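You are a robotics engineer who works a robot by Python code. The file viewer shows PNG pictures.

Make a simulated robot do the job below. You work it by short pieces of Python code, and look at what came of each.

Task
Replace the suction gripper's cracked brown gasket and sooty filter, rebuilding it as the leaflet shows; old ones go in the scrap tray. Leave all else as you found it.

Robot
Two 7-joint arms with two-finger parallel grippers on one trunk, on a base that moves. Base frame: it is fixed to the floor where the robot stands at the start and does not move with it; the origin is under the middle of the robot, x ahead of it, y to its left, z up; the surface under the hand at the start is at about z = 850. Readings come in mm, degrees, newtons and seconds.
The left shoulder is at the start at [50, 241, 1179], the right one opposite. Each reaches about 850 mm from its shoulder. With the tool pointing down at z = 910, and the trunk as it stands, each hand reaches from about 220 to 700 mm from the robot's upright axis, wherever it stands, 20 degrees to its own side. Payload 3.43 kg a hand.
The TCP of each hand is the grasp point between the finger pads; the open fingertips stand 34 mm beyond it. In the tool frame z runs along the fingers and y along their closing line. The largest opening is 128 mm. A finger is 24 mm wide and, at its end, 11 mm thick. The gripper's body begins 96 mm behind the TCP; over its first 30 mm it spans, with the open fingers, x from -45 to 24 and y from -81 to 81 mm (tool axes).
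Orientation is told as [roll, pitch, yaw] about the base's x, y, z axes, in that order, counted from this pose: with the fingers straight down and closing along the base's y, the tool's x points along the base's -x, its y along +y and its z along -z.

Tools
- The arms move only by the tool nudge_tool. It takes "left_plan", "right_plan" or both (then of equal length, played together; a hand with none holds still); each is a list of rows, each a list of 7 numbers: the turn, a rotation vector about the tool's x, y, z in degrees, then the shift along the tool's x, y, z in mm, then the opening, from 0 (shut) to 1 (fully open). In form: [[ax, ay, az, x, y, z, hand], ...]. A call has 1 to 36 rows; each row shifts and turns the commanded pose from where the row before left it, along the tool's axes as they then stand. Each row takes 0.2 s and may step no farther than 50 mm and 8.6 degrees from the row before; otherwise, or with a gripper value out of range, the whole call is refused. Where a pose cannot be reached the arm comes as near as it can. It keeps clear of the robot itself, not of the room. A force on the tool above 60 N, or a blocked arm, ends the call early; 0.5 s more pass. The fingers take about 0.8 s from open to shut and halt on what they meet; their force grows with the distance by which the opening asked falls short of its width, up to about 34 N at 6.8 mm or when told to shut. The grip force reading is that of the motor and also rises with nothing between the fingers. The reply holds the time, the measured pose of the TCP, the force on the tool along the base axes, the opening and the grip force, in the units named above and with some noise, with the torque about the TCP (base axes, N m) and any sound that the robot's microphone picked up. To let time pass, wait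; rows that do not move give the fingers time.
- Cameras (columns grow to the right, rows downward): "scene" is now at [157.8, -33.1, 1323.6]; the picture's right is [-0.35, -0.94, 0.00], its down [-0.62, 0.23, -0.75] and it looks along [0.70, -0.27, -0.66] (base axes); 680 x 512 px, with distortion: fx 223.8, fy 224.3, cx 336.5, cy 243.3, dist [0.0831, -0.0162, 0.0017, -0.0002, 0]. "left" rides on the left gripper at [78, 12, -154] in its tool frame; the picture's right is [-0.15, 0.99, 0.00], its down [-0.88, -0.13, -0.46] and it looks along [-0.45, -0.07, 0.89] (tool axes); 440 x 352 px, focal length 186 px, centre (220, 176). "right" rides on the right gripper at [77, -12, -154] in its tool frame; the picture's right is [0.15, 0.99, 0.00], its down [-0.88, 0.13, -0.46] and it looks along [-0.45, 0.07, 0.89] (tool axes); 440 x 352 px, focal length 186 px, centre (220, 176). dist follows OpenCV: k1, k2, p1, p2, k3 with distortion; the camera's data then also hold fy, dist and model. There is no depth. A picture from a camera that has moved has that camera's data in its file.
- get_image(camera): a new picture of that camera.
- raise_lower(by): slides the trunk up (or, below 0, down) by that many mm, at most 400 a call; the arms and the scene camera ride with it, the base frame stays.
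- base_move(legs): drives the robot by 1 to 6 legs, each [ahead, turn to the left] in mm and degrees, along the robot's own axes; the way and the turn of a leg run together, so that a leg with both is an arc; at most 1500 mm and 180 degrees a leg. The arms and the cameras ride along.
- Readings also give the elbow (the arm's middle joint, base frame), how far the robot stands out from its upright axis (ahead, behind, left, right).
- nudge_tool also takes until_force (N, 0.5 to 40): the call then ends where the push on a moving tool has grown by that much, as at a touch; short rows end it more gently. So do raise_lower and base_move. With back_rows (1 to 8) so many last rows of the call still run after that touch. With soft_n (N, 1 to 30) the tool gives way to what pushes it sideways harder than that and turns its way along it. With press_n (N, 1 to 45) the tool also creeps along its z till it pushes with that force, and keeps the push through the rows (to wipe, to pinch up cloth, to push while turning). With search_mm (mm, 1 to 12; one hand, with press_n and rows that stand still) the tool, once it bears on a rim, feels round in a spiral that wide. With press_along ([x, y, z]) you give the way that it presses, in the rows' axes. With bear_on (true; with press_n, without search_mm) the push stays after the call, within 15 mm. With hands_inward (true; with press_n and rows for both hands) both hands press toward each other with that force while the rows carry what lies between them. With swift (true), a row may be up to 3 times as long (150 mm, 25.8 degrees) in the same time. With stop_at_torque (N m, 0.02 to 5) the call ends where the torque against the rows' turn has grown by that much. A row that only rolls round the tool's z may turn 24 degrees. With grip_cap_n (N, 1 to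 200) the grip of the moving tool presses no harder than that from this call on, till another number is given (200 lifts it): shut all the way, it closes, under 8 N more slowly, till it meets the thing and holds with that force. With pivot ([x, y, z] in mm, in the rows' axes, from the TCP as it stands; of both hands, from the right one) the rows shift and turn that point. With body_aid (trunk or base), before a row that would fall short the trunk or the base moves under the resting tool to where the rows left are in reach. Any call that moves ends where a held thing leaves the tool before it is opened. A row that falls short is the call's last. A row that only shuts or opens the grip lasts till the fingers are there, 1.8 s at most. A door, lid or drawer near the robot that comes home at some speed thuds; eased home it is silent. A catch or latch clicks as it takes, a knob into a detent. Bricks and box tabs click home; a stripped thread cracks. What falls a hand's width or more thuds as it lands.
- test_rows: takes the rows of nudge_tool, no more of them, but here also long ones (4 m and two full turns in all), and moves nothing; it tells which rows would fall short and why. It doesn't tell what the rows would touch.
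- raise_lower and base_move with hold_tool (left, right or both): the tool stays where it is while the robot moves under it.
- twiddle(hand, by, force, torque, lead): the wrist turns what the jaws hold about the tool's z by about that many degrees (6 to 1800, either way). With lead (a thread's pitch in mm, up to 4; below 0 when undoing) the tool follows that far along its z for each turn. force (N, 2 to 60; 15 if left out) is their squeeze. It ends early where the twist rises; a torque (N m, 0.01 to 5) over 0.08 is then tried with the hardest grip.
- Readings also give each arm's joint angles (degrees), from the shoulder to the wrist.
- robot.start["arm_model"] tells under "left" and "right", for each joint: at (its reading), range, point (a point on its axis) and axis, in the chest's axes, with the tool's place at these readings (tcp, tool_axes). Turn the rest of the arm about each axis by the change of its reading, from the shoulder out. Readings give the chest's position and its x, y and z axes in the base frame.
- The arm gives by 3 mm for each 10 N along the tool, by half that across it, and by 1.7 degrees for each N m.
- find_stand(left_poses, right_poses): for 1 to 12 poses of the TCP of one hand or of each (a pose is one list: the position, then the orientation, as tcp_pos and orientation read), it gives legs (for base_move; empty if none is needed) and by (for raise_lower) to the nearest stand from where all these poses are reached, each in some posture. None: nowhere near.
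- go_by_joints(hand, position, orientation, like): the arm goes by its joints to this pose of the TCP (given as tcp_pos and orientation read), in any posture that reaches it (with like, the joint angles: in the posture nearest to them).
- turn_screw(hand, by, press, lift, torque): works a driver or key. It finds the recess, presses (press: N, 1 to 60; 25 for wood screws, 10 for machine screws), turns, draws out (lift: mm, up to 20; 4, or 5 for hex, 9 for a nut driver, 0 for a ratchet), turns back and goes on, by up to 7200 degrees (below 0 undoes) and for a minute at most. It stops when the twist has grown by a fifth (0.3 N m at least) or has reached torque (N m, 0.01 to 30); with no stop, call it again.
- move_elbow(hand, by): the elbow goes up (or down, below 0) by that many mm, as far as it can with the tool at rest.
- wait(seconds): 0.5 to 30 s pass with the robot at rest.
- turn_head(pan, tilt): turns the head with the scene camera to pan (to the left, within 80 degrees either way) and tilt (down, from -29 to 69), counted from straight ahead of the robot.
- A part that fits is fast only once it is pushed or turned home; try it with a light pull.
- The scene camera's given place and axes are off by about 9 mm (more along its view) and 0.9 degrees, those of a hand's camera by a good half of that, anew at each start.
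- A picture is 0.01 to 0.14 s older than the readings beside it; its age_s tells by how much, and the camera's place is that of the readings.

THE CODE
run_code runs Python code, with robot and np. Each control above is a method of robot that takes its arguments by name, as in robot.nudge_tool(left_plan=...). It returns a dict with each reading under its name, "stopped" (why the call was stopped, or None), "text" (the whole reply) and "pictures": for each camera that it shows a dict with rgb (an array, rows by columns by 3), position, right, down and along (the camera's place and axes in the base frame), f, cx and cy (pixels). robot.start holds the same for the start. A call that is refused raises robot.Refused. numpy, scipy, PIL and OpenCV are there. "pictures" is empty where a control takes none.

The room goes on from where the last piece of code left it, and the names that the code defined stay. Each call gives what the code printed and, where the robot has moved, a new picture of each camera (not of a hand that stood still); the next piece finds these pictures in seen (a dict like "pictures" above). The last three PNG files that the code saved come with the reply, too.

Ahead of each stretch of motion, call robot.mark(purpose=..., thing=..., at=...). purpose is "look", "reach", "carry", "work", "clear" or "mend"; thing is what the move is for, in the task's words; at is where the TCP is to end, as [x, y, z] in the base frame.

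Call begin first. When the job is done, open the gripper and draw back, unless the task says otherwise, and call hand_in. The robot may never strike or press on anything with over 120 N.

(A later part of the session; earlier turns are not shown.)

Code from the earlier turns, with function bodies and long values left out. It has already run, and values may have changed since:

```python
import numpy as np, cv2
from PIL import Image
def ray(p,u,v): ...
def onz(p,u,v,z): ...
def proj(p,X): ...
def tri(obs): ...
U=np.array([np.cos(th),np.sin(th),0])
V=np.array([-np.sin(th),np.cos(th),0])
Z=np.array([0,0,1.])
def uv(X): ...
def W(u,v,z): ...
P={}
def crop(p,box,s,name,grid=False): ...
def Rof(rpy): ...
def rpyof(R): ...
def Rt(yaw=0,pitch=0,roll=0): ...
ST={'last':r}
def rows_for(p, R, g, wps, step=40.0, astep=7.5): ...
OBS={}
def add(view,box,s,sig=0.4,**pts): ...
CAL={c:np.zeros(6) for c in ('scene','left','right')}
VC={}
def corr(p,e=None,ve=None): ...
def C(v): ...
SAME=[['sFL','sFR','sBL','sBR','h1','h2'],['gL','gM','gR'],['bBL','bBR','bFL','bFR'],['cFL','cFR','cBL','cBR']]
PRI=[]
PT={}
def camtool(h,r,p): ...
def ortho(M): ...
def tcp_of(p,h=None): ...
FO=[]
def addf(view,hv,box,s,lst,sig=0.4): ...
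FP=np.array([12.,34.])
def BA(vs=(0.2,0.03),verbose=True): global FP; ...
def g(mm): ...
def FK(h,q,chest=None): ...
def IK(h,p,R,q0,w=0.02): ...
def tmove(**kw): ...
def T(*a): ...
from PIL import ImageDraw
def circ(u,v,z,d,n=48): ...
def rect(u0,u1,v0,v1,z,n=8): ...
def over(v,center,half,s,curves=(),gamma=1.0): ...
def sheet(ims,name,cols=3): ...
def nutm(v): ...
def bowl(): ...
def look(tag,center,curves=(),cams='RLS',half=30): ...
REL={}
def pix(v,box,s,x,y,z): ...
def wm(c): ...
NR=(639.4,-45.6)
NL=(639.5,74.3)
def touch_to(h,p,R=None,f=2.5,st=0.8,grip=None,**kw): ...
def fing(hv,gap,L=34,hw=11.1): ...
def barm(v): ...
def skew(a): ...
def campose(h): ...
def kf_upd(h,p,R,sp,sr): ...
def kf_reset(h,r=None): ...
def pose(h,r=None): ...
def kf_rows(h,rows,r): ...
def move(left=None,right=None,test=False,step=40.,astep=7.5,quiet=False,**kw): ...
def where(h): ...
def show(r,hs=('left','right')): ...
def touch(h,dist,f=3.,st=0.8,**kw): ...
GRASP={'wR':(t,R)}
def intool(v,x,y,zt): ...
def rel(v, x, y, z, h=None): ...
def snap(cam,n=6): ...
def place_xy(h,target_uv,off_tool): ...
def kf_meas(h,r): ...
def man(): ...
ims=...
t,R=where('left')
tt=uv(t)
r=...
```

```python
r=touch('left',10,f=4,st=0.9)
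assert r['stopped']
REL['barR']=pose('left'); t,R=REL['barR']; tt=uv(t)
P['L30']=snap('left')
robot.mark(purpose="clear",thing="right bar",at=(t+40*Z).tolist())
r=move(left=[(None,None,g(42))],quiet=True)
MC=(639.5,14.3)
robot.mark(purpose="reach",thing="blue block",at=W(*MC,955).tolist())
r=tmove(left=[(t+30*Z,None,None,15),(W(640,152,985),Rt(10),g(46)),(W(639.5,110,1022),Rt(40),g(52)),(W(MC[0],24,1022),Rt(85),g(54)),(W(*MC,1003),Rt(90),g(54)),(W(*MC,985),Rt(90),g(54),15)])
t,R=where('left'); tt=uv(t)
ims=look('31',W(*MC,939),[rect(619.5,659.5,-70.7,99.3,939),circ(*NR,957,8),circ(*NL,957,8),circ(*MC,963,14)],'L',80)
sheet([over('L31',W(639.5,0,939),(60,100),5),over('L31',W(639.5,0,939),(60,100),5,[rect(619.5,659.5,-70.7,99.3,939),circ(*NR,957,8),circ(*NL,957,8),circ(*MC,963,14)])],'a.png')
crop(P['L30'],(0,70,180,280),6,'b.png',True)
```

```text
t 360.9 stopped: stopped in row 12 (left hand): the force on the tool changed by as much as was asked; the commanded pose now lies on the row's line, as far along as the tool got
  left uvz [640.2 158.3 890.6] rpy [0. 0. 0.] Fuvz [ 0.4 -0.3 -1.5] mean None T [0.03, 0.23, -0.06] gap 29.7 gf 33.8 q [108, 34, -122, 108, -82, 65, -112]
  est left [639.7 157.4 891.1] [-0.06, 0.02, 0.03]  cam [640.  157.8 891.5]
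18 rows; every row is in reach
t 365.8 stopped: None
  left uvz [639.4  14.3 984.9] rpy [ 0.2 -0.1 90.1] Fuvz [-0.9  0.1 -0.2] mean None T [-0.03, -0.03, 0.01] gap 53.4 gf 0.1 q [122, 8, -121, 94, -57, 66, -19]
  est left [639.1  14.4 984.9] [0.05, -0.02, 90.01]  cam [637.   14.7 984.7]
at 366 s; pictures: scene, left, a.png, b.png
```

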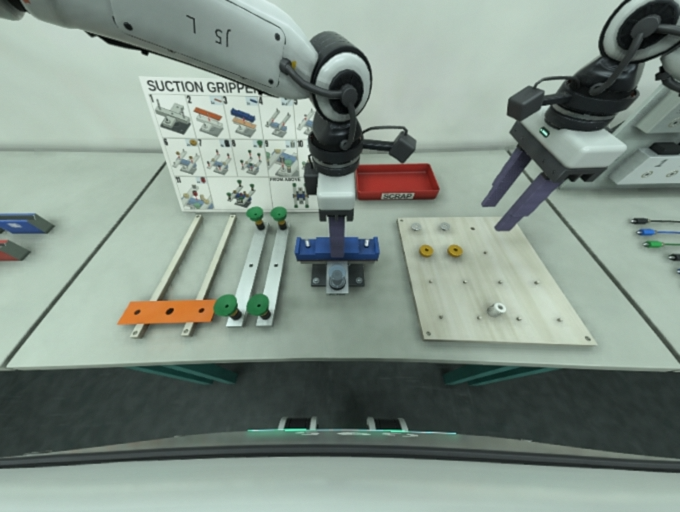

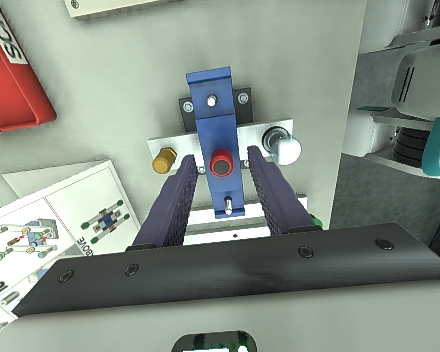

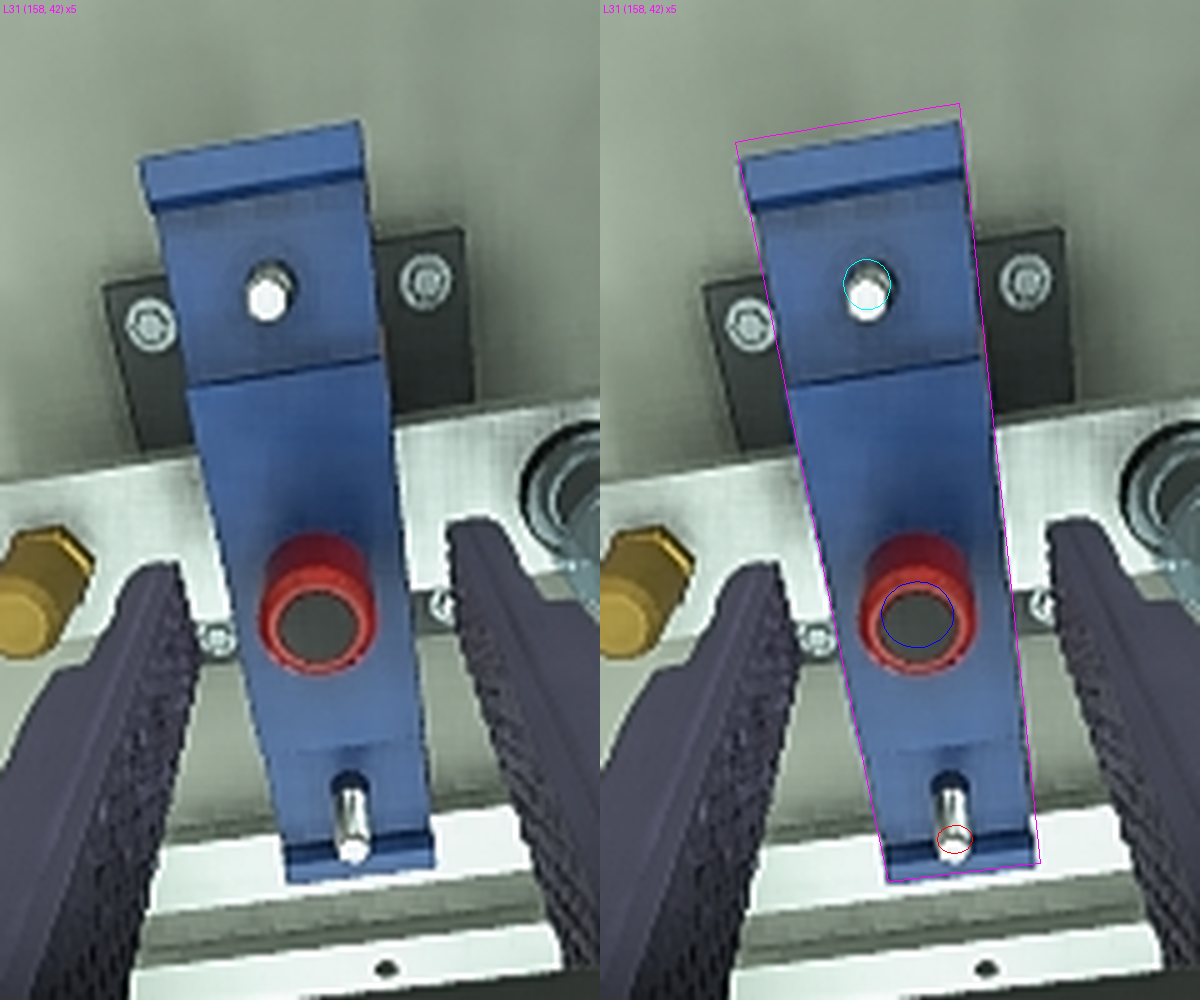

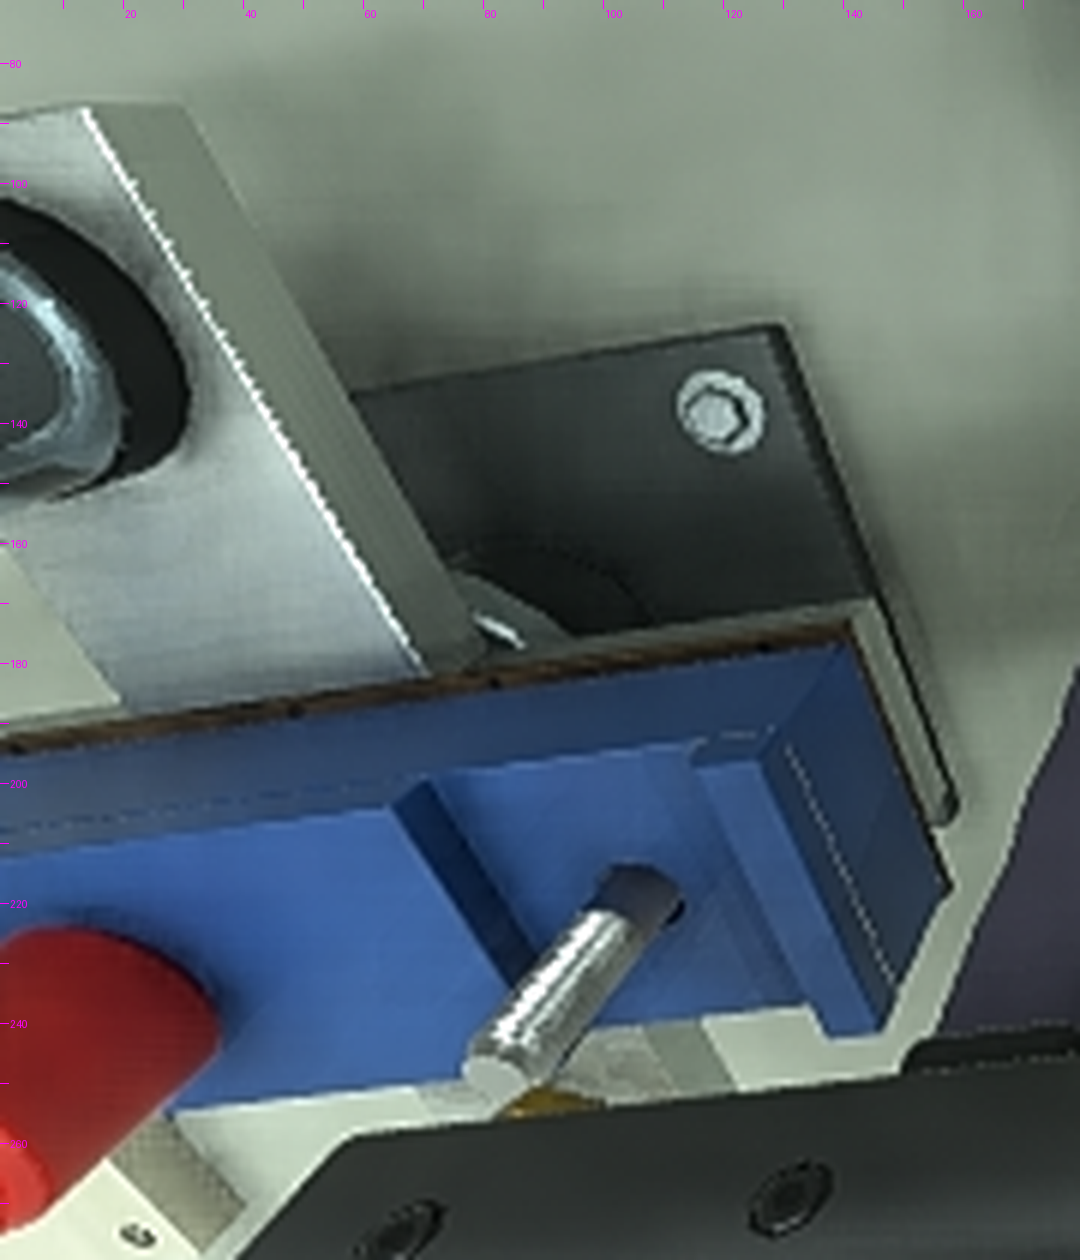

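```python
LM={'sFL':(4,-1),'sBL':(4,-1),'sFR':(4,-1),'sBR':(4,-1),'h1':(4,-1),'h2':(4,-1),'kFL':(5.5,1),'kFR':(5.5,1),'kBL':(5.5,1),'kBR':(5.5,1),'gL':(4.5,-1),'gM':(6.5,-1),'gR':(4.5,-1),'bBL':(3.5,-1),'bBR':(3.5,-1),'bFL':(3.5,-1),'bFR':(3.5,-1),'fil':(4,-1),'red':(7,-1)}
PT.setdefault('kBR',W(677.7,-33.4,855.5))
def blob(v,X,rad,sgn,chan=None):
    p=C(v); c=proj(p,X); X_=uv(X)
    if (X-p['position'])@p['along']<50: return None
    ring=np.array([proj(p,q) for q in circ(*X_,2*rad,24)])[:-1]; ring-=ring.mean(0)
    cov=ring.T@ring/len(ring)*2; A=np.linalg.cholesky(np.linalg.inv(cov+0.8*np.eye(2))).T
    H,Wd=p['rgb'].shape[:2]; rr=int(np.sqrt(np.linalg.eigvalsh(cov).max())*2+5)
    if not(rr<c[0]<Wd-rr and rr<c[1]<H-rr): return None
    img=p.get('rgbf',p['rgb']).astype(float); img=img.mean(2) if chan is None else img[:,:,chan]
    x0,y0=int(c[0])-rr,int(c[1])-rr; sub=img[y0:y0+2*rr+1,x0:x0+2*rr+1]
    yy,xx=np.mgrid[y0:y0+sub.shape[0],x0:x0+sub.shape[1]]; q=c.copy()
    for it in range(12):
        d=np.sqrt((((np.stack([xx-q[0],yy-q[1]],-1))@A.T)**2).sum(-1))
        bg=np.median(sub[(d>1.25)&(d<1.7)]); w=np.clip(sgn*(sub-bg),0,None); 
        amp=np.percentile(w[d<1.0],70) if (d<1).any() else 0
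        if amp<15: return None
        w=np.clip(w-0.2*amp,0,0.5*amp)*(d<1.35)
        if w.sum()==0: return None
        q=np.array([(w*xx).sum(),(w*yy).sum()])/w.sum()
    if np.linalg.norm(q-c)>4: return None
    return q,c,amp
def harvest(views,name):
    out=[];ims=[]
    for v in views:
        for n,(rad,sgn) in LM.items():
            if (v,n) in OBS: continue
            b=blob(v,PT[n],rad,sgn,0 if n in('red','gL','gM','gR') else None)
            if b is None: continue
            q,c,amp=b; x0,y0=int(q[0])-11,int(q[1])-11
            im=Image.fromarray(P[v]['rgb']).crop((x0,y0,x0+23,y0+23)).resize((115,115),Image.BICUBIC); d=ImageDraw.Draw(im)
            X,Y=(q-[x0,y0]+0.5)*5; d.line([X-4,Y,X+4,Y],fill=(255,0,255)); d.line([X,Y-4,X,Y+4],fill=(255,0,255))
            d.text((1,1),f'{len(out)} {v} {n}',fill=(255,0,0)); out.append((v,n,q)); ims.append(im)
    sheet(ims,name,13); return out
H1=harvest(['L3','L23','L25','L26','L28','L30','L31','R3','R4','R5','R7','R12','R14','R17','R10','R13','R18','R19','R21','S4','S22'],'a.png'); print(len(H1))
```

```text
100
at 366 s; pictures: a.png
```

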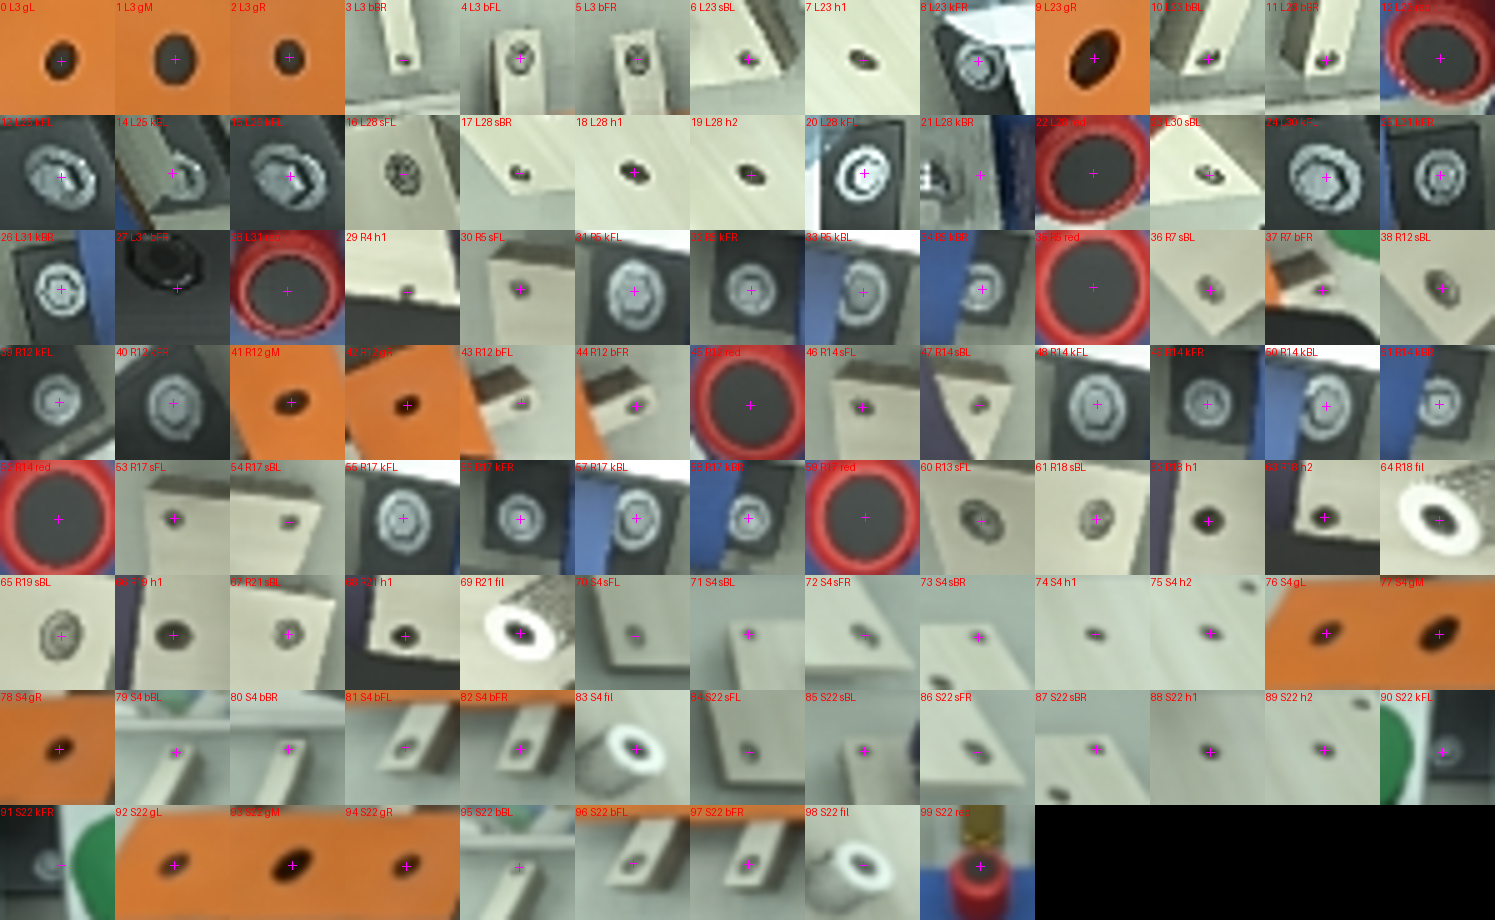

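```python
bad={14,21,27,29,37,90,91,99,79,80,95,43,44}
for i,(v,n,q) in enumerate(H1):
    if i not in bad: OBS[(v,n)]=(q[0],q[1],0.35 if n[0]!='k' else 0.5)
add('L31',(158,42),5,tR=(266,301),tL=(353,850))
add('L30',(0,70),6,tL=(497,1074))
add('L28',(181,117),6,tR=(253,285)); add('L23',(181,117),6,tL=(243,281))
add('R14',(199,138),12,tR=(246,312)); add('R20',(199,137),12,tL=(258,308)); add('R12',(125,24),10,tR=(208,238))
add('L25',(1,177),10,0.6,tL=(95,655))
add('R5',(180,123),10,0.6,tR=(409,432)) if False else None
SAME.append(['tL','tR']); SAME.append(['kFL','kFR','kBL','kBR'])
import time; t0=time.time()
_BA=BA
def BA(verbose=True):
    global FP
    cnt={}
    for (v,n) in OBS: cnt.setdefault(n,[]).append(v)
    names=[n for n in cnt if len(cnt[n])>1]; views=sorted({v for v,n in OBS}); cams=list(CAL)
    X0=[PT[n] if n in PT else tri([(C(v),*OBS[(v,n)][:2]) for v in cnt[n]])[0] for n in names]
    x=np.concatenate([np.concatenate([CAL[c] for c in cams]),np.concatenate([VC.get(v,np.zeros(6)) for v in views]),np.ravel(X0),FP])
    nv=len(views); obs=[(v,n,o) for (v,n),o in OBS.items() if n in names]
    HP={hv:tcp_of(P[hv]) for _,hv,*_ in FO}
    def un(x): return {c:x[6*i:6*i+6] for i,c in enumerate(cams)},{v:x[18+6*i:24+6*i] for i,v in enumerate(views)},{n:x[18+6*nv+3*i:21+6*nv+3*i] for i,n in enumerate(names)}
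    def f(x):
        e,ve,X=un(x); cc={v:corr(P[v],e[P[v]['cam']],ve[v]) for v in views}
        res=[(proj(cc[v],X[n])-o[:2])/o[2] for v,n,o in obs]
        cf={v:corr(P[v],e[P[v]['cam']]) for v in {a[0] for a in FO}}
        for v,hv,sx,y,px,py,sg in FO:
            t,R=HP[hv]; res.append((proj(cf[v],t+R@np.array([sx*x[-2],y,x[-1]]))-[px,py])/(sg if v==hv else 2*sg))
        res.append([(x[-2]-12)/1.,(x[-1]-35)/1.])
        for c in cams: res.append(e[c]/(np.array([5,5,8,.6,.6,.6]) if c=='scene' else np.array([3,3,5,.4,.4,.4])))
        for v in views:
            s=(0.6,0.08) if 'raw' in P[v] else (0.9,0.12)
            res.append(ve[v]/np.array([s[0]]*3+[s[1]]*3))
        for g_ in SAME:
            zz=np.array([X[n][2] for n in g_ if n in X]); res.append((zz-zz.mean())/0.3)
        for n,a,val,s in PRI:
            if n in X: res.append([(X[n]@a-val)/s])
        return np.concatenate(res)
    for it in range(3):
        r0=f(x); J=np.array([(f(x+1e-3*np.eye(len(x))[i])-r0)/1e-3 for i in range(len(x))]).T
        dx=np.zeros(len(x))
        for k in range(5):
            w=1/np.sqrt(1+((r0+J@dx)/1.8)**2); H=J.T@(J*w[:,None]); dx=-np.linalg.solve(H,J.T@(w*r0))
        x=x+dx
        if np.abs(dx).max()<0.3: break
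    e,ve,X=un(x); CAL.update(e); VC.update(ve); PT.update(X); FP=x[-2:]
    se,_,sX=un(np.sqrt(np.diag(np.linalg.inv(H))))
    ff=f(x); rr=ff[:2*len(obs)].reshape(-1,2)
    print('rms',np.sqrt((rr**2).mean()),'bad',[(v,n,np.round(q*o[2],1).tolist()) for (v,n,o),q in zip(obs,rr) if np.abs(q).max()>2.5])
    print('fingers',FP,ff[2*len(obs):2*len(obs)+2*len(FO)])
    for c in cams: print(c,np.round(e[c],2).tolist(),np.round(se[c],2).tolist())
    if verbose:
        for n in (names if verbose is True else verbose): print(n,uv(X[n]),sX[n])
BA(); print(time.time()-t0)
print({v:np.round(VC[v],1).tolist() for v in VC if v[0]=='L'})
```

```text
rms 0.4505520775602696 bad [('S0', 'bBL', [-1.5, 0.3]), ('S0', 'bFR', [-0.3, -2.1])]
fingers [11.1 34.6] [-1.7 -0.5  0.3  0.1  0.3 -0.3 -0.3  4.3  1.5  1.   1.3 -0.2 -0.5  0.7 -0.9 -1.   0.1  0.1 -0.6 -0.6]
scene [-3.44, 0.89, 1.81, -1.4, -0.96, 0.29] [0.87, 1.11, 0.99, 0.1, 0.09, 0.09]
left [-1.94, -1.48, 9.9, -0.6, 0.1, 0.21] [0.34, 0.55, 0.94, 0.09, 0.08, 0.07]
right [-0.34, 0.86, 2.33, 0.03, 0.2, -0.07] [0.34, 0.55, 0.95, 0.08, 0.08, 0.07]
cFL [524.8  74.3 994.1] [0.4 0.4 1.1]
cFR [524.8 -45.5 994. ] [0.4 0.4 1.1]
cBR [754.3 -45.3 994.2] [0.5 0.5 1.1]
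nL [639.2  74.4 961.6] [0.4 0.4 1.2]
nR [639.1 -45.1 961.9] [0.4 0.4 1.2]
red [639.3  14.7 964.1] [0.3 0.3 1.1]
sBL [ 774.4 -155.1  861.3] [0.4 0.4 1.1]
gL [534.6 404.7 864.9] [0.7 0.8 1.3]
gM [534.5 344.7 864.8] [0.6 0.7 1.3]
gR [534.5 284.6 864.8] [0.5 0.6 1.3]
sFL [ 489.8 -155.1  861.3] [0.4 0.4 1.1]
sFR [ 489.7 -424.6  861.3] [0.6 0.7 1.2]
fil [ 531.2 -284.5  889.2] [0.4 0.4 1.1]
bBL [792.9 389.8 862.2] [1.2 0.9 1.3]
bBR [792.6 299.4 862.2] [1.  0.6 1.3]
bFL [496.6 389.7 862.2] [0.7 0.8 1.3]
bFR [496.5 299.5 862.1] [0.6 0.6 1.3]
h2 [ 743.9 -394.3  861.3] [0.5 0.7 1.1]
h1 [ 744.  -324.5  861.2] [0.4 0.6 1.1]
kFR [601.1 -33.5 856.7] [0.3 0.4 1.1]
sBR [ 774.1 -424.4  861.3] [0.7 0.9 1.2]
cBL [754.5  74.4 994.2] [0.6 0.5 1.1]
kFL [601.2  63.1 856.8] [0.3 0.3 1.1]
kBL [677.6  63.1 856.8] [0.5 0.4 1.2]
kBR [677.5 -33.5 856.7] [0.4 0.5 1.2]
w1 [ 744.4 -184.9  869.5] [0.6 0.5 1.5]
w2 [ 744.  -255.1  869.4] [0.7 0.9 1.6]
tR [639.5 -44.9 958.7] [0.3 0.3 1.1]
tL [639.8  74.2 958.6] [0.3 0.4 1.1]
5.421276807785034
{'L0': [0.2, 0.1, 0.9, -0.1, 0.1, -0.0], 'L1': [0.5, 0.5, 0.9, -0.0, 0.1, 0.1], 'L3': [-0.3, 0.4, 0.2, -0.0, -0.0, -0.1], 'L23': [0.5, 0.0, -0.3, -0.1, -0.1, 0.0], 'L25': [0.5, -0.1, 0.5, 0.0, 0.0, -0.0], 'L26': [-0.0, -0.0, -0.0, 0.0, -0.0, 0.0], 'L28': [-0.3, -0.2, -0.1, 0.0, -0.0, -0.0], 'L30': [-0.2, -0.3, -0.2, 0.0, 0.1, 0.0], 'L31': [0.2, -0.9, -0.3, 0.0, 0.0, 0.0]}
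at 366 s; pictures: none, as the robot has not moved
```

```python
MC=(639.5,14.6); NR=(639.5,-45.4); NL=(639.5,74.6)
r=move(left=[(W(639.4,15,957),Rt(90),g(52),12)],until_force=5); where('left')
assert not r['stopped']
r=move(left=[(None,None,0.)]); t,R=where('left'); GRASP['man']=(t,R); tt=uv(t)
P['L32']=snap('left')
robot.mark(purpose="carry",thing="blue block",at=W(650,344,906).tolist())
r=move(left=[(t+9*Z,None,None,1.5)],until_force=14); where('left')
P['L33']=snap('left');P['S33']=snap('scene')
sheet([over('L32',W(639.5,0,939),(60,100),4),over('L33',W(639.5,0,948),(60,100),4)],'a.png')
sheet([over('S33',W(639.5,14,925),(55,30),12)],'b.png')
```

```text
t 367.3 stopped: None
  left uvz [639.5  15.7 956.6] rpy [ 0.  -0.2 90.2] Fuvz [-0.4 -0.1 -0.5] mean None T [0.02, 0.02, -0.01] gap 52.8 gf 0.1 q [119, 7, -123, 95, -60, 63, -18]
  est left [639.1  15.1 956.8] [0.0, -0.04, 90.02]  cam [637.4  15.4 956.4]
t 368.5 stopped: None
  left uvz [639.6  15.6 956.6] rpy [ 0.4 -0.1 90.1] Fuvz [-2.7  0.6  0.1] mean [-0.9  0.2 -0.2] T [0.03, -0.01, -0.02] gap 39.6 gf 34.2 q [119, 7, -123, 95, -60, 63, -18]
  est left [639.1  15.1 956.8] [0.0, -0.04, 90.02]  cam [640.2  15.4 956.3]
t 370.1 stopped: None
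  left uvz [640.5  15.2 965.1] rpy [ 0.3 -0.1 90.1] Fuvz [-1.1  0.5 -4.4] mean None T [0.01, 0.02, -0.03] gap 39.6 gf 34.2 q [120, 8, -122, 95, -59, 64, -18]
  est left [639.3  15.1 965.7] [0.06, -0.05, 90.04]  cam [639.6  15.  965.6]
at 370 s; pictures: scene, left, a.png, b.png
```

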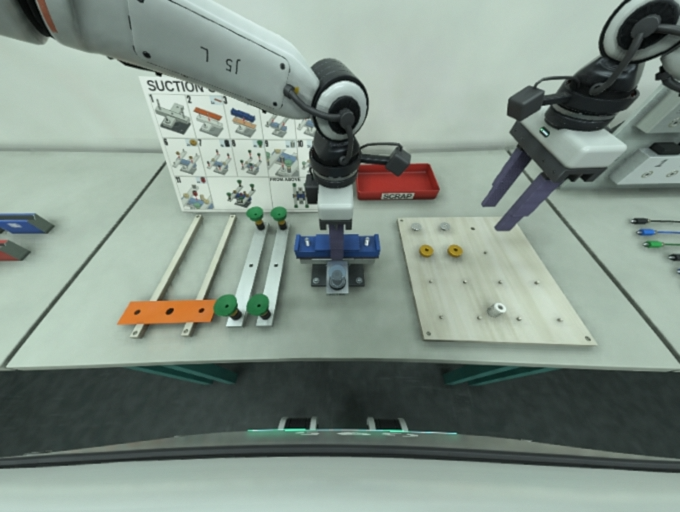

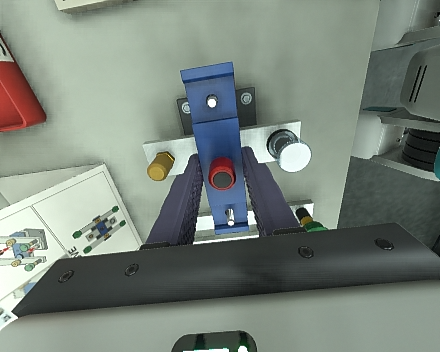

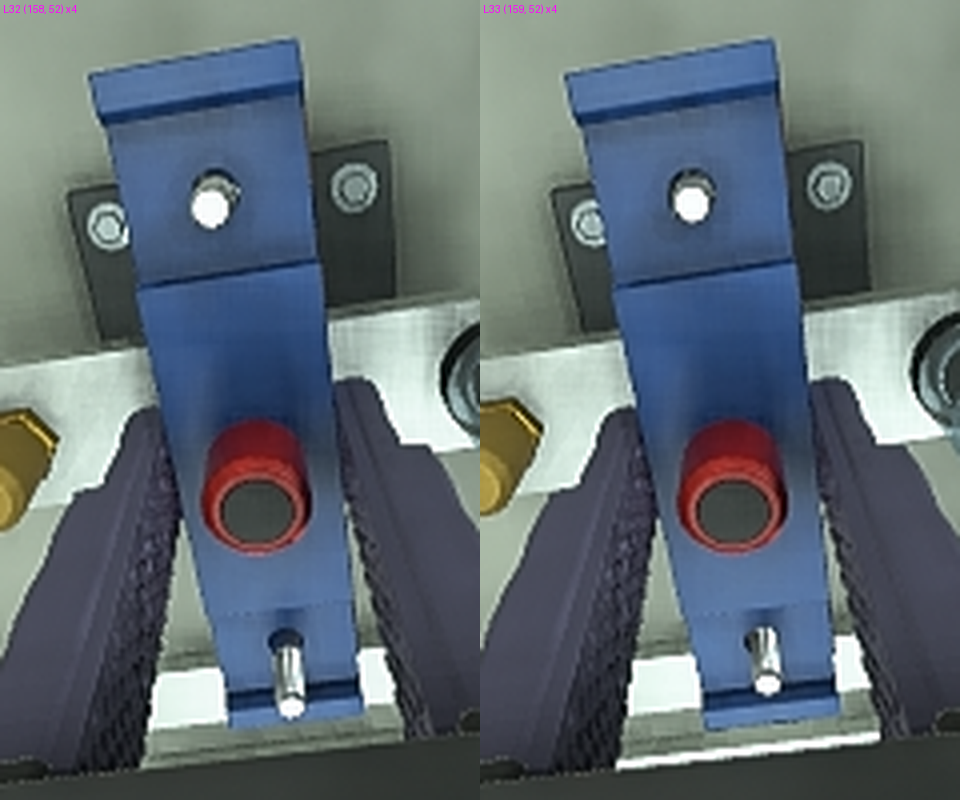

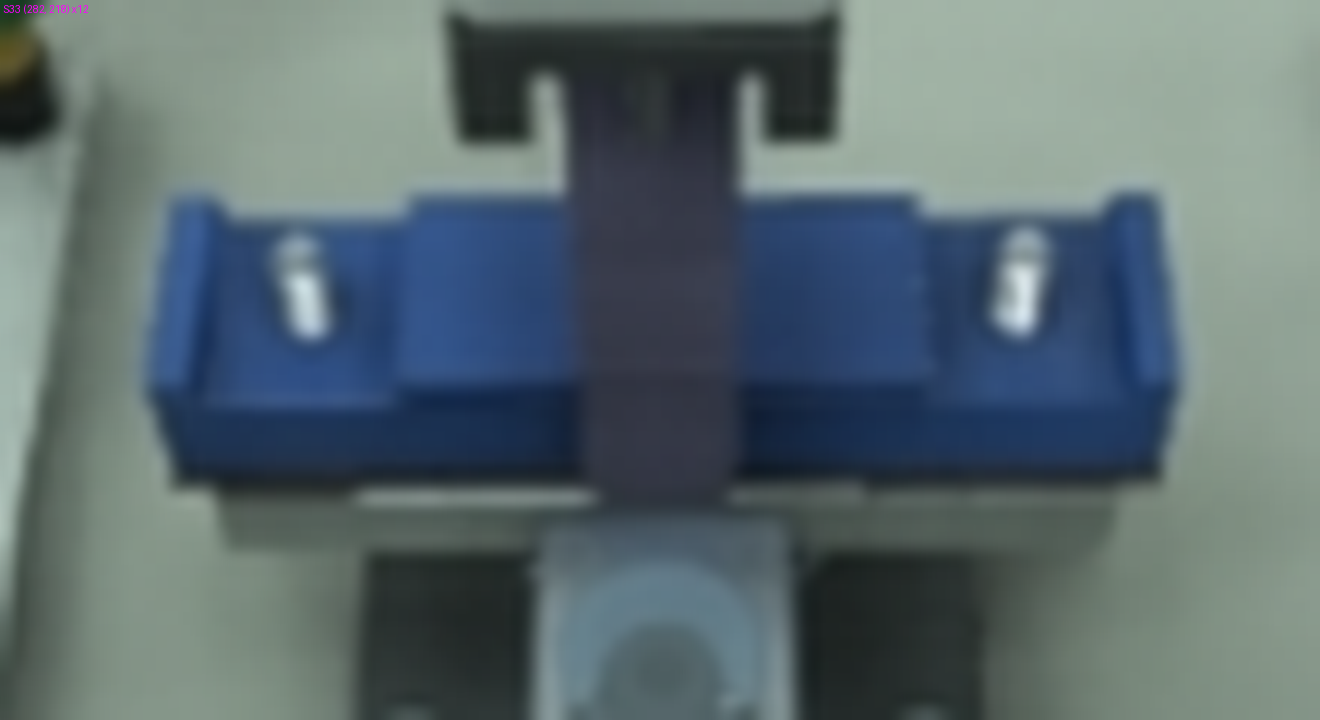

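```python
P['S33']=snap('scene',16)
def gk(z): return rect(617.5,661.5,14.6-84,14.6+84,z)
sheet([over('S33',W(639.5,14,925),(55,25),12,gamma=0.6),over('S33',W(639.5,14,925),(55,25),12,[gk(913),gk(922)],gamma=0.6)],'a.png',1)
sheet([over('S25',W(639.5,14,925),(55,25),12,gamma=0.6),over('S25',W(639.5,14,925),(55,25),12,[gk(913),gk(922)],gamma=0.6)],'b.png',1)
l26=('L26',(0,120),7); l30=('L30',(0,70),6)
print('gasket top FL',T((*l26,478,433),(*l30,848,628)))
print('gasket bottom FL',T((*l26,487,427),(*l30,853,619)))
print('gasket bottom BL',T((*l26,665,728),(*l30,953,886)))
print('block bottom FL',T((*l26,478,455),(*l30,848,643)))
print('lip top FL outer',T((*l26,274,598),(*l30,757,761)))
print('lip top FL inner',T((*l26,211,604),(*l30,692,768)))
print('lip top BL outer',T((*l26,500,903),(*l30,882,1034)))
print('groove level FL',T((*l26,331,562),(*l30,780,730)))
print('beam bottom FL',T((*l26,574,399),(*l30,875,598)))
print('tongue FL top',T(('L30',(0,70),6,85,108),('S4',(275,170),8,409,978)))
```

```text
gasket top FL (array([618.2,  99.2, 911.4]), [[0.1, 0.6], [-0.1, -0.7]])
gasket bottom FL (array([617.9,  99.6, 910.3]), [[0.1, 0.3], [-0.0, -0.3]])
gasket bottom BL (array([661.2,  99.1, 910.2]), [[-0.0, 0.1], [-0.0, -0.1]])
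block bottom FL (array([620. ,  99. , 912.5]), [[0.0, 0.3], [-0.0, -0.3]])
lip top FL outer (array([619.8,  99.6, 938.9]), [[0.0, 0.5], [-0.0, -0.5]])
lip top FL inner (array([620.4,  91.5, 937.4]), [[0.0, 0.6], [-0.0, -0.6]])
lip top BL outer (array([659.6,  99.3, 938.7]), [[-0.0, 0.2], [0.0, -0.2]])
groove level FL (array([620.4,  98.8, 932.1]), [[0.0, 0.3], [-0.0, -0.3]])
beam bottom FL (array([623.4,  93.7, 891.4]), [[0.0, 0.1], [-0.0, -0.1]])
tongue FL top (array([550.4,  36. , 903.4]), [[0.0, -0.2], [0.0, -0.1]])
at 370 s; pictures: a.png, b.png
```

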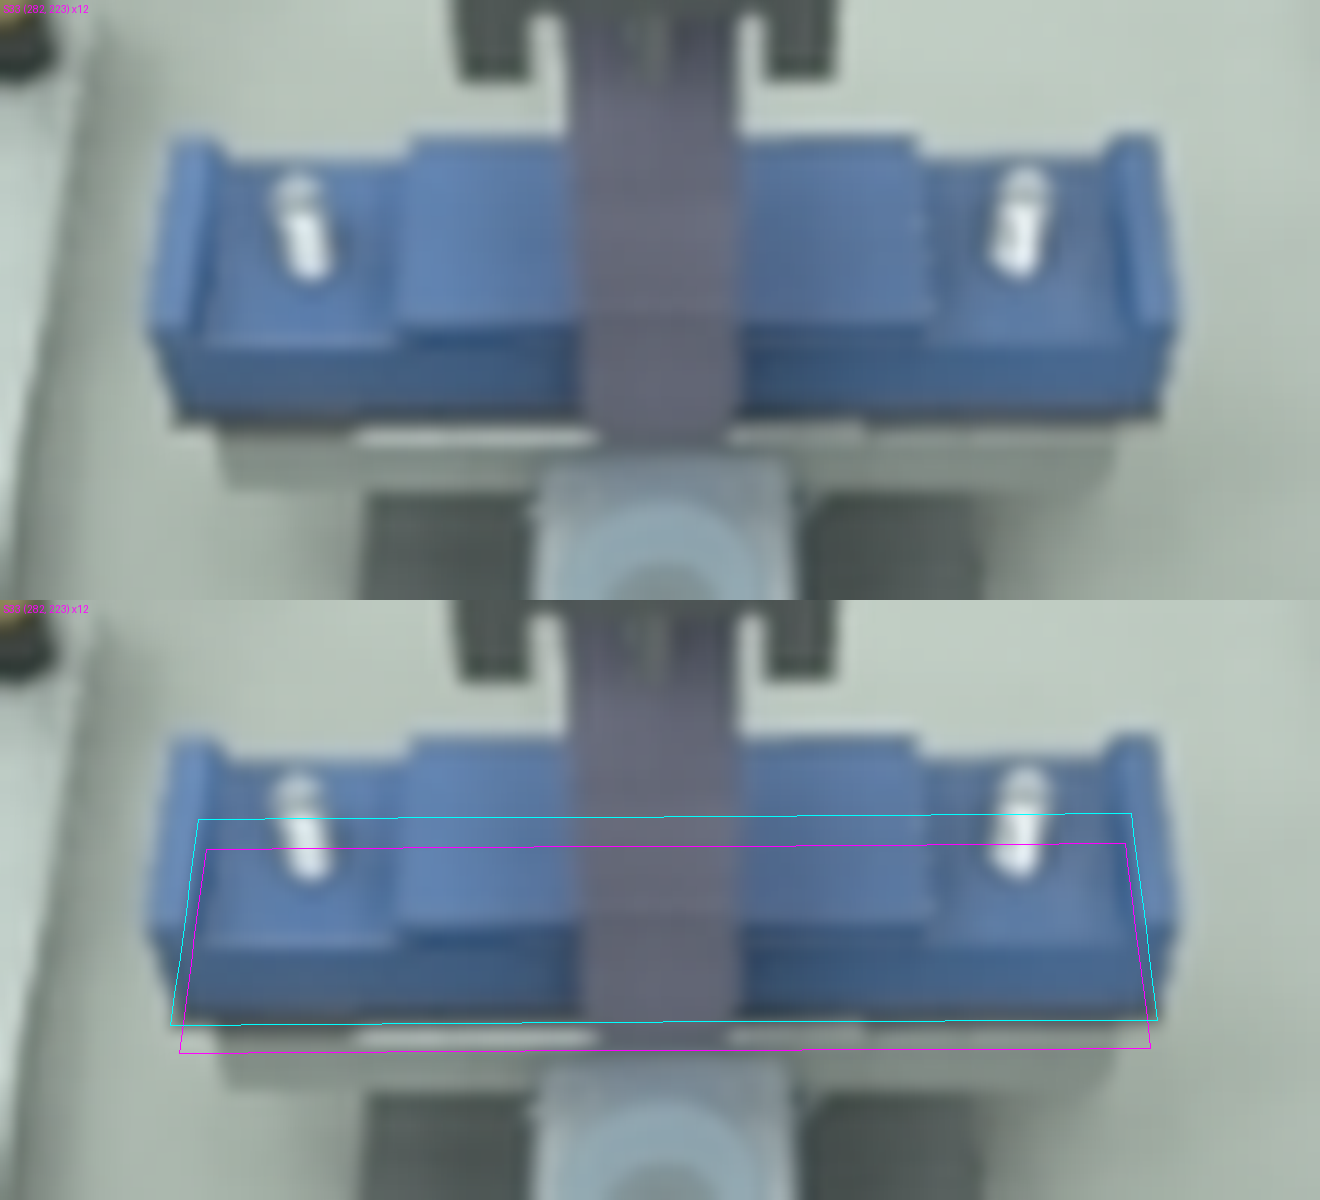

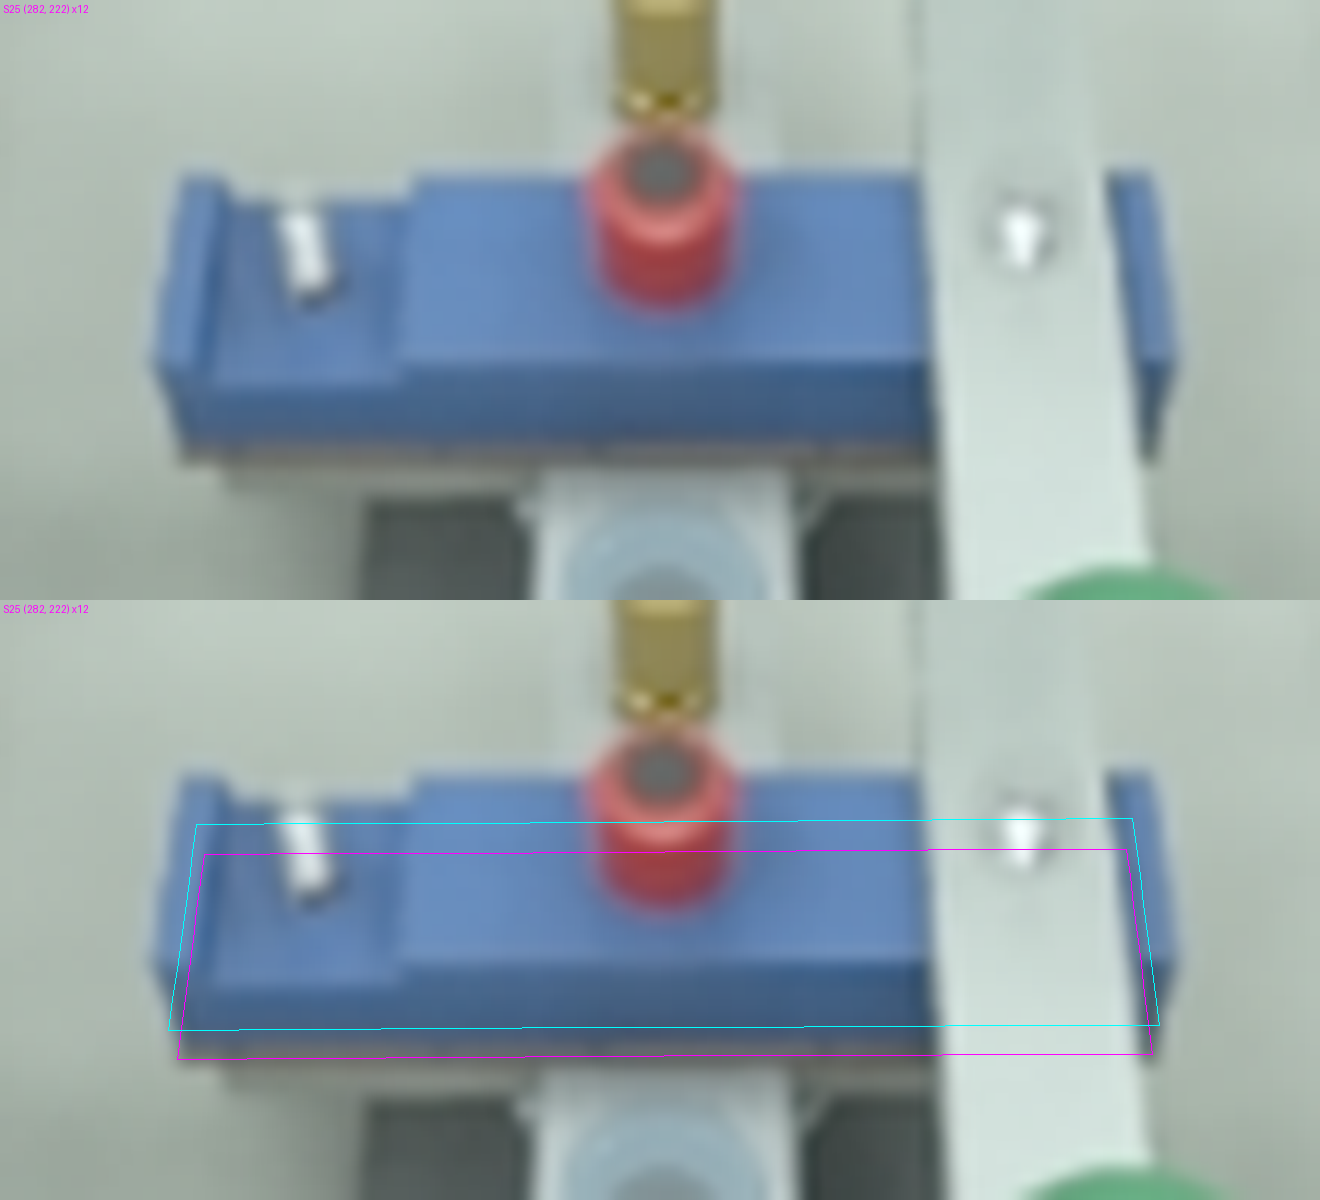

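```python
crop(P['R21'],(275,15,440,240),5,'a.png',True)
crop(P['S33'],(345,150,450,210),10,'b.png',True)
def Rax(zt,xt):
    zt=np.array(zt,float);zt/=np.linalg.norm(zt); xt=np.array(xt,float); xt-=zt*(xt@zt); xt/=np.linalg.norm(xt)
    B=np.array([U,V,Z]).T; return B@np.array([xt,np.cross(zt,xt),zt]).T
qr=np.array(ST['last']['right_joint angles']); print(qr)
for al in (45,55,65):
    a=np.radians(al); zt=np.array([0,np.sin(a),-np.cos(a)])
    for side in (1,-1):
        R=Rax(zt,[0,side,side]); p=W(639.5,-25,917)-34*R[:,2]
        q0=qr.copy(); q0[6]=-20 if side==1 else 150
        qq,e=IK('right',p,R,q0); print(al,side,qq,round(e,1),'elbow',uv(FK('right',qq)[2][3]))
```

```text
[ 92.5  55.6 -81.6  99.5 -87.  100.3 -46. ]
45 1 [ 65.6  49.1 -73.2 109.7 -78.4  56.2 -40. ] 0.0 elbow [ 462.9 -458.9 1096. ]
45 -1 [ 66.2  49.2 -73.9 109.6 -78.1  55.9 139.9] 0.0 elbow [ 463.3 -459.2 1097.7]
55 1 [ 56.8  52.  -68.2 107.7 -69.4  50.8 -53.3] 0.0 elbow [ 438.5 -469.7 1073.9]
55 -1 [ 57.7  52.2 -69.4 107.7 -68.8  50.2 126.4] 0.0 elbow [ 439.4 -470.3 1076.7]
65 1 [ 45.2  51.7 -59.6 104.2 -60.   49.8 -67.5] 0.0 elbow [ 415.3 -469.7 1042.6]
65 -1 [ 46.4  52.2 -61.3 104.1 -58.9  49.  111.9] 0.0 elbow [ 416.9 -471.  1046.7]
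at 370 s; pictures: a.png, b.png
```

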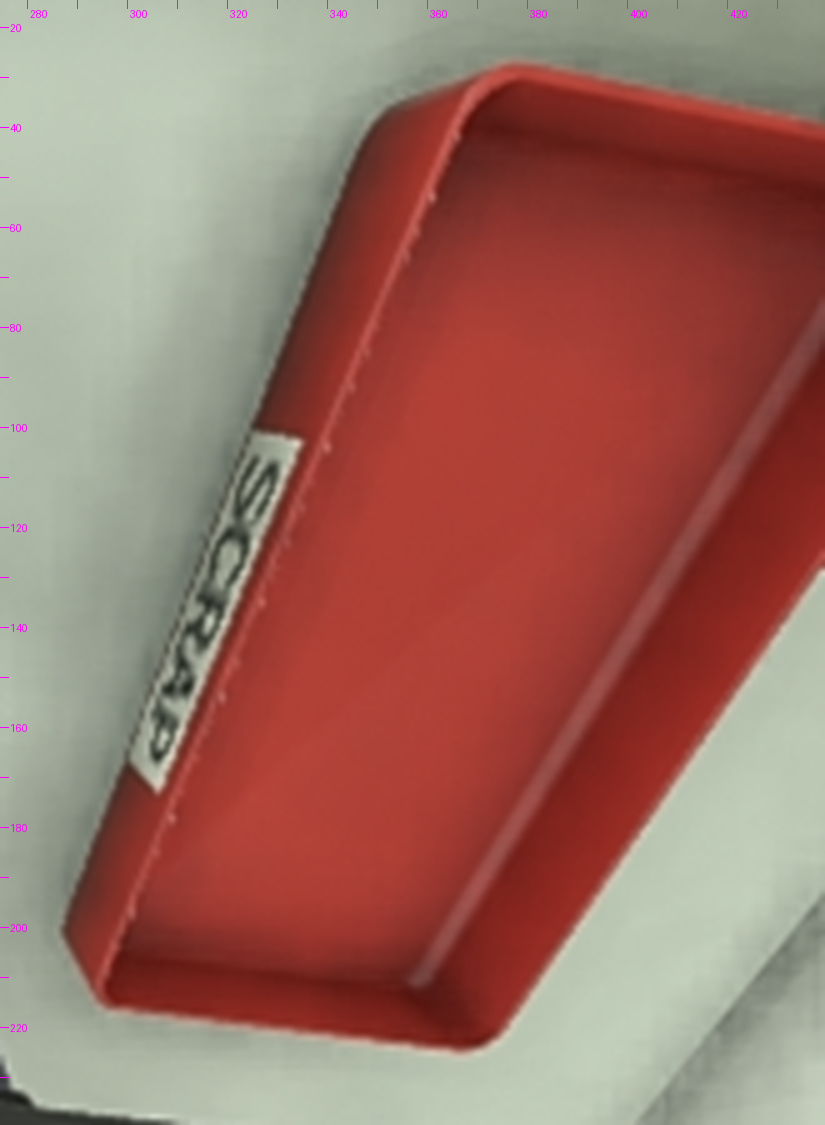

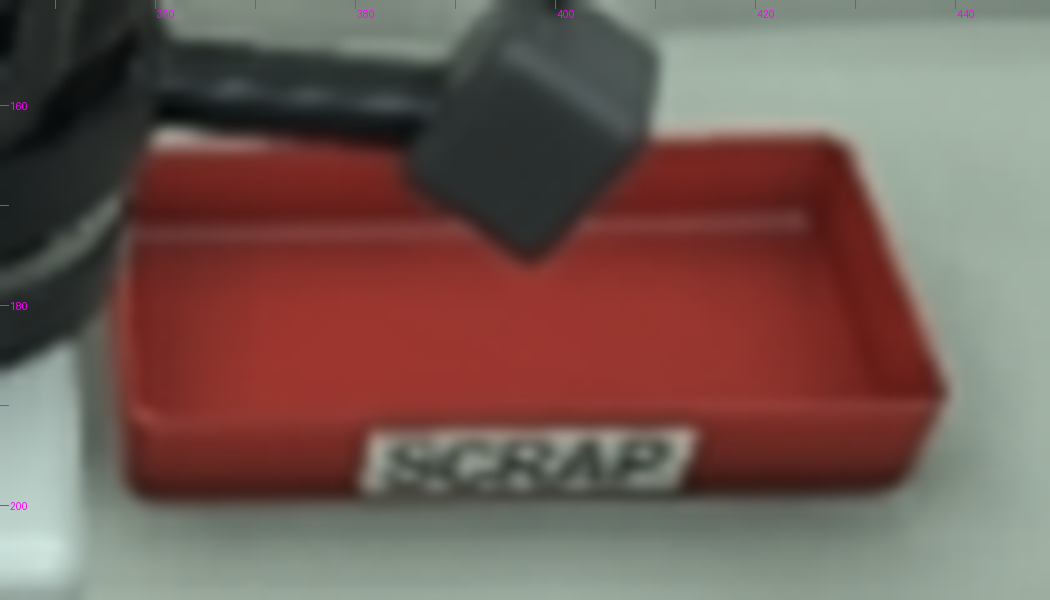

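```python
r21=('R21',(275,15),5); s33=('S33',(345,150),10)
print('rim FL',T((*r21,482,75),(*s33,135,420)))
print('rim FR',T((*r21,98,1005),(*s33,945,400)))
print('rim BR',T((*r21,495,1048),(*s33,845,138)))
print('label TL',T((*r21,303,442),(*s33,368,430)),'label TR',T((*r21,160,793),(*s33,698,428)))
print('foot FL',pix(*r21,380,105,850),'foot FR',pix(*r21,62,932,850))
print('floor BR',T((*r21,418,984),(*s33,805,218)))
tl,Rl=pose('left')
cs=[[tl+Rl@np.array(a) for a in ([77.5,11.5,-153.7],[77.5,11.5,-190])],[tl+Rl@np.array(a) for a in ([24,-81,-96],[24,81,-96],[-45,81,-96],[-45,-81,-96],[24,-81,-96])]]
sheet([over('S33',tl+150*Z,(110,100),5,cs)],'a.png')
tr,Rr_=pose('right')
cs=[[tr+Rr_@np.array(a) for a in ([77.5,-11.5,-153.7],[77.5,-11.5,-190])],[tr+Rr_@np.array(a) for a in ([24,-81,-96],[24,81,-96],[-45,81,-96],[-45,-81,-96],[24,-81,-96])]]
sheet([over('S33',tr+120*Z,(100,120),5,cs)],'b.png')
```

```text
rim FL (array([870.3, -44.6, 878.9]), [[-0.0, 0.0], [-0.0, -0.0]])
rim FR (array([ 868.2, -269.5,  883. ]), [[-0.0, -0.6], [0.3, -0.2]])
rim BR (array([1015.1, -280.7,  865.7]), [[-0.0, -0.1], [0.1, -0.1]])
label TL (array([ 866.3, -111.7,  876.8]), [[0.9, -0.8], [0.4, 0.2]]) label TR (array([ 865.4, -202.8,  876.8]), [[0.0, -0.1], [0.0, -0.0]])
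foot FL [868.5 -44.5 850. ] foot FR [ 867.5 -267.3  850. ]
floor BR (array([ 984.5, -264. ,  858.5]), [[-0.0, -0.3], [0.1, -0.1]])
at 370 s; pictures: a.png, b.png
```

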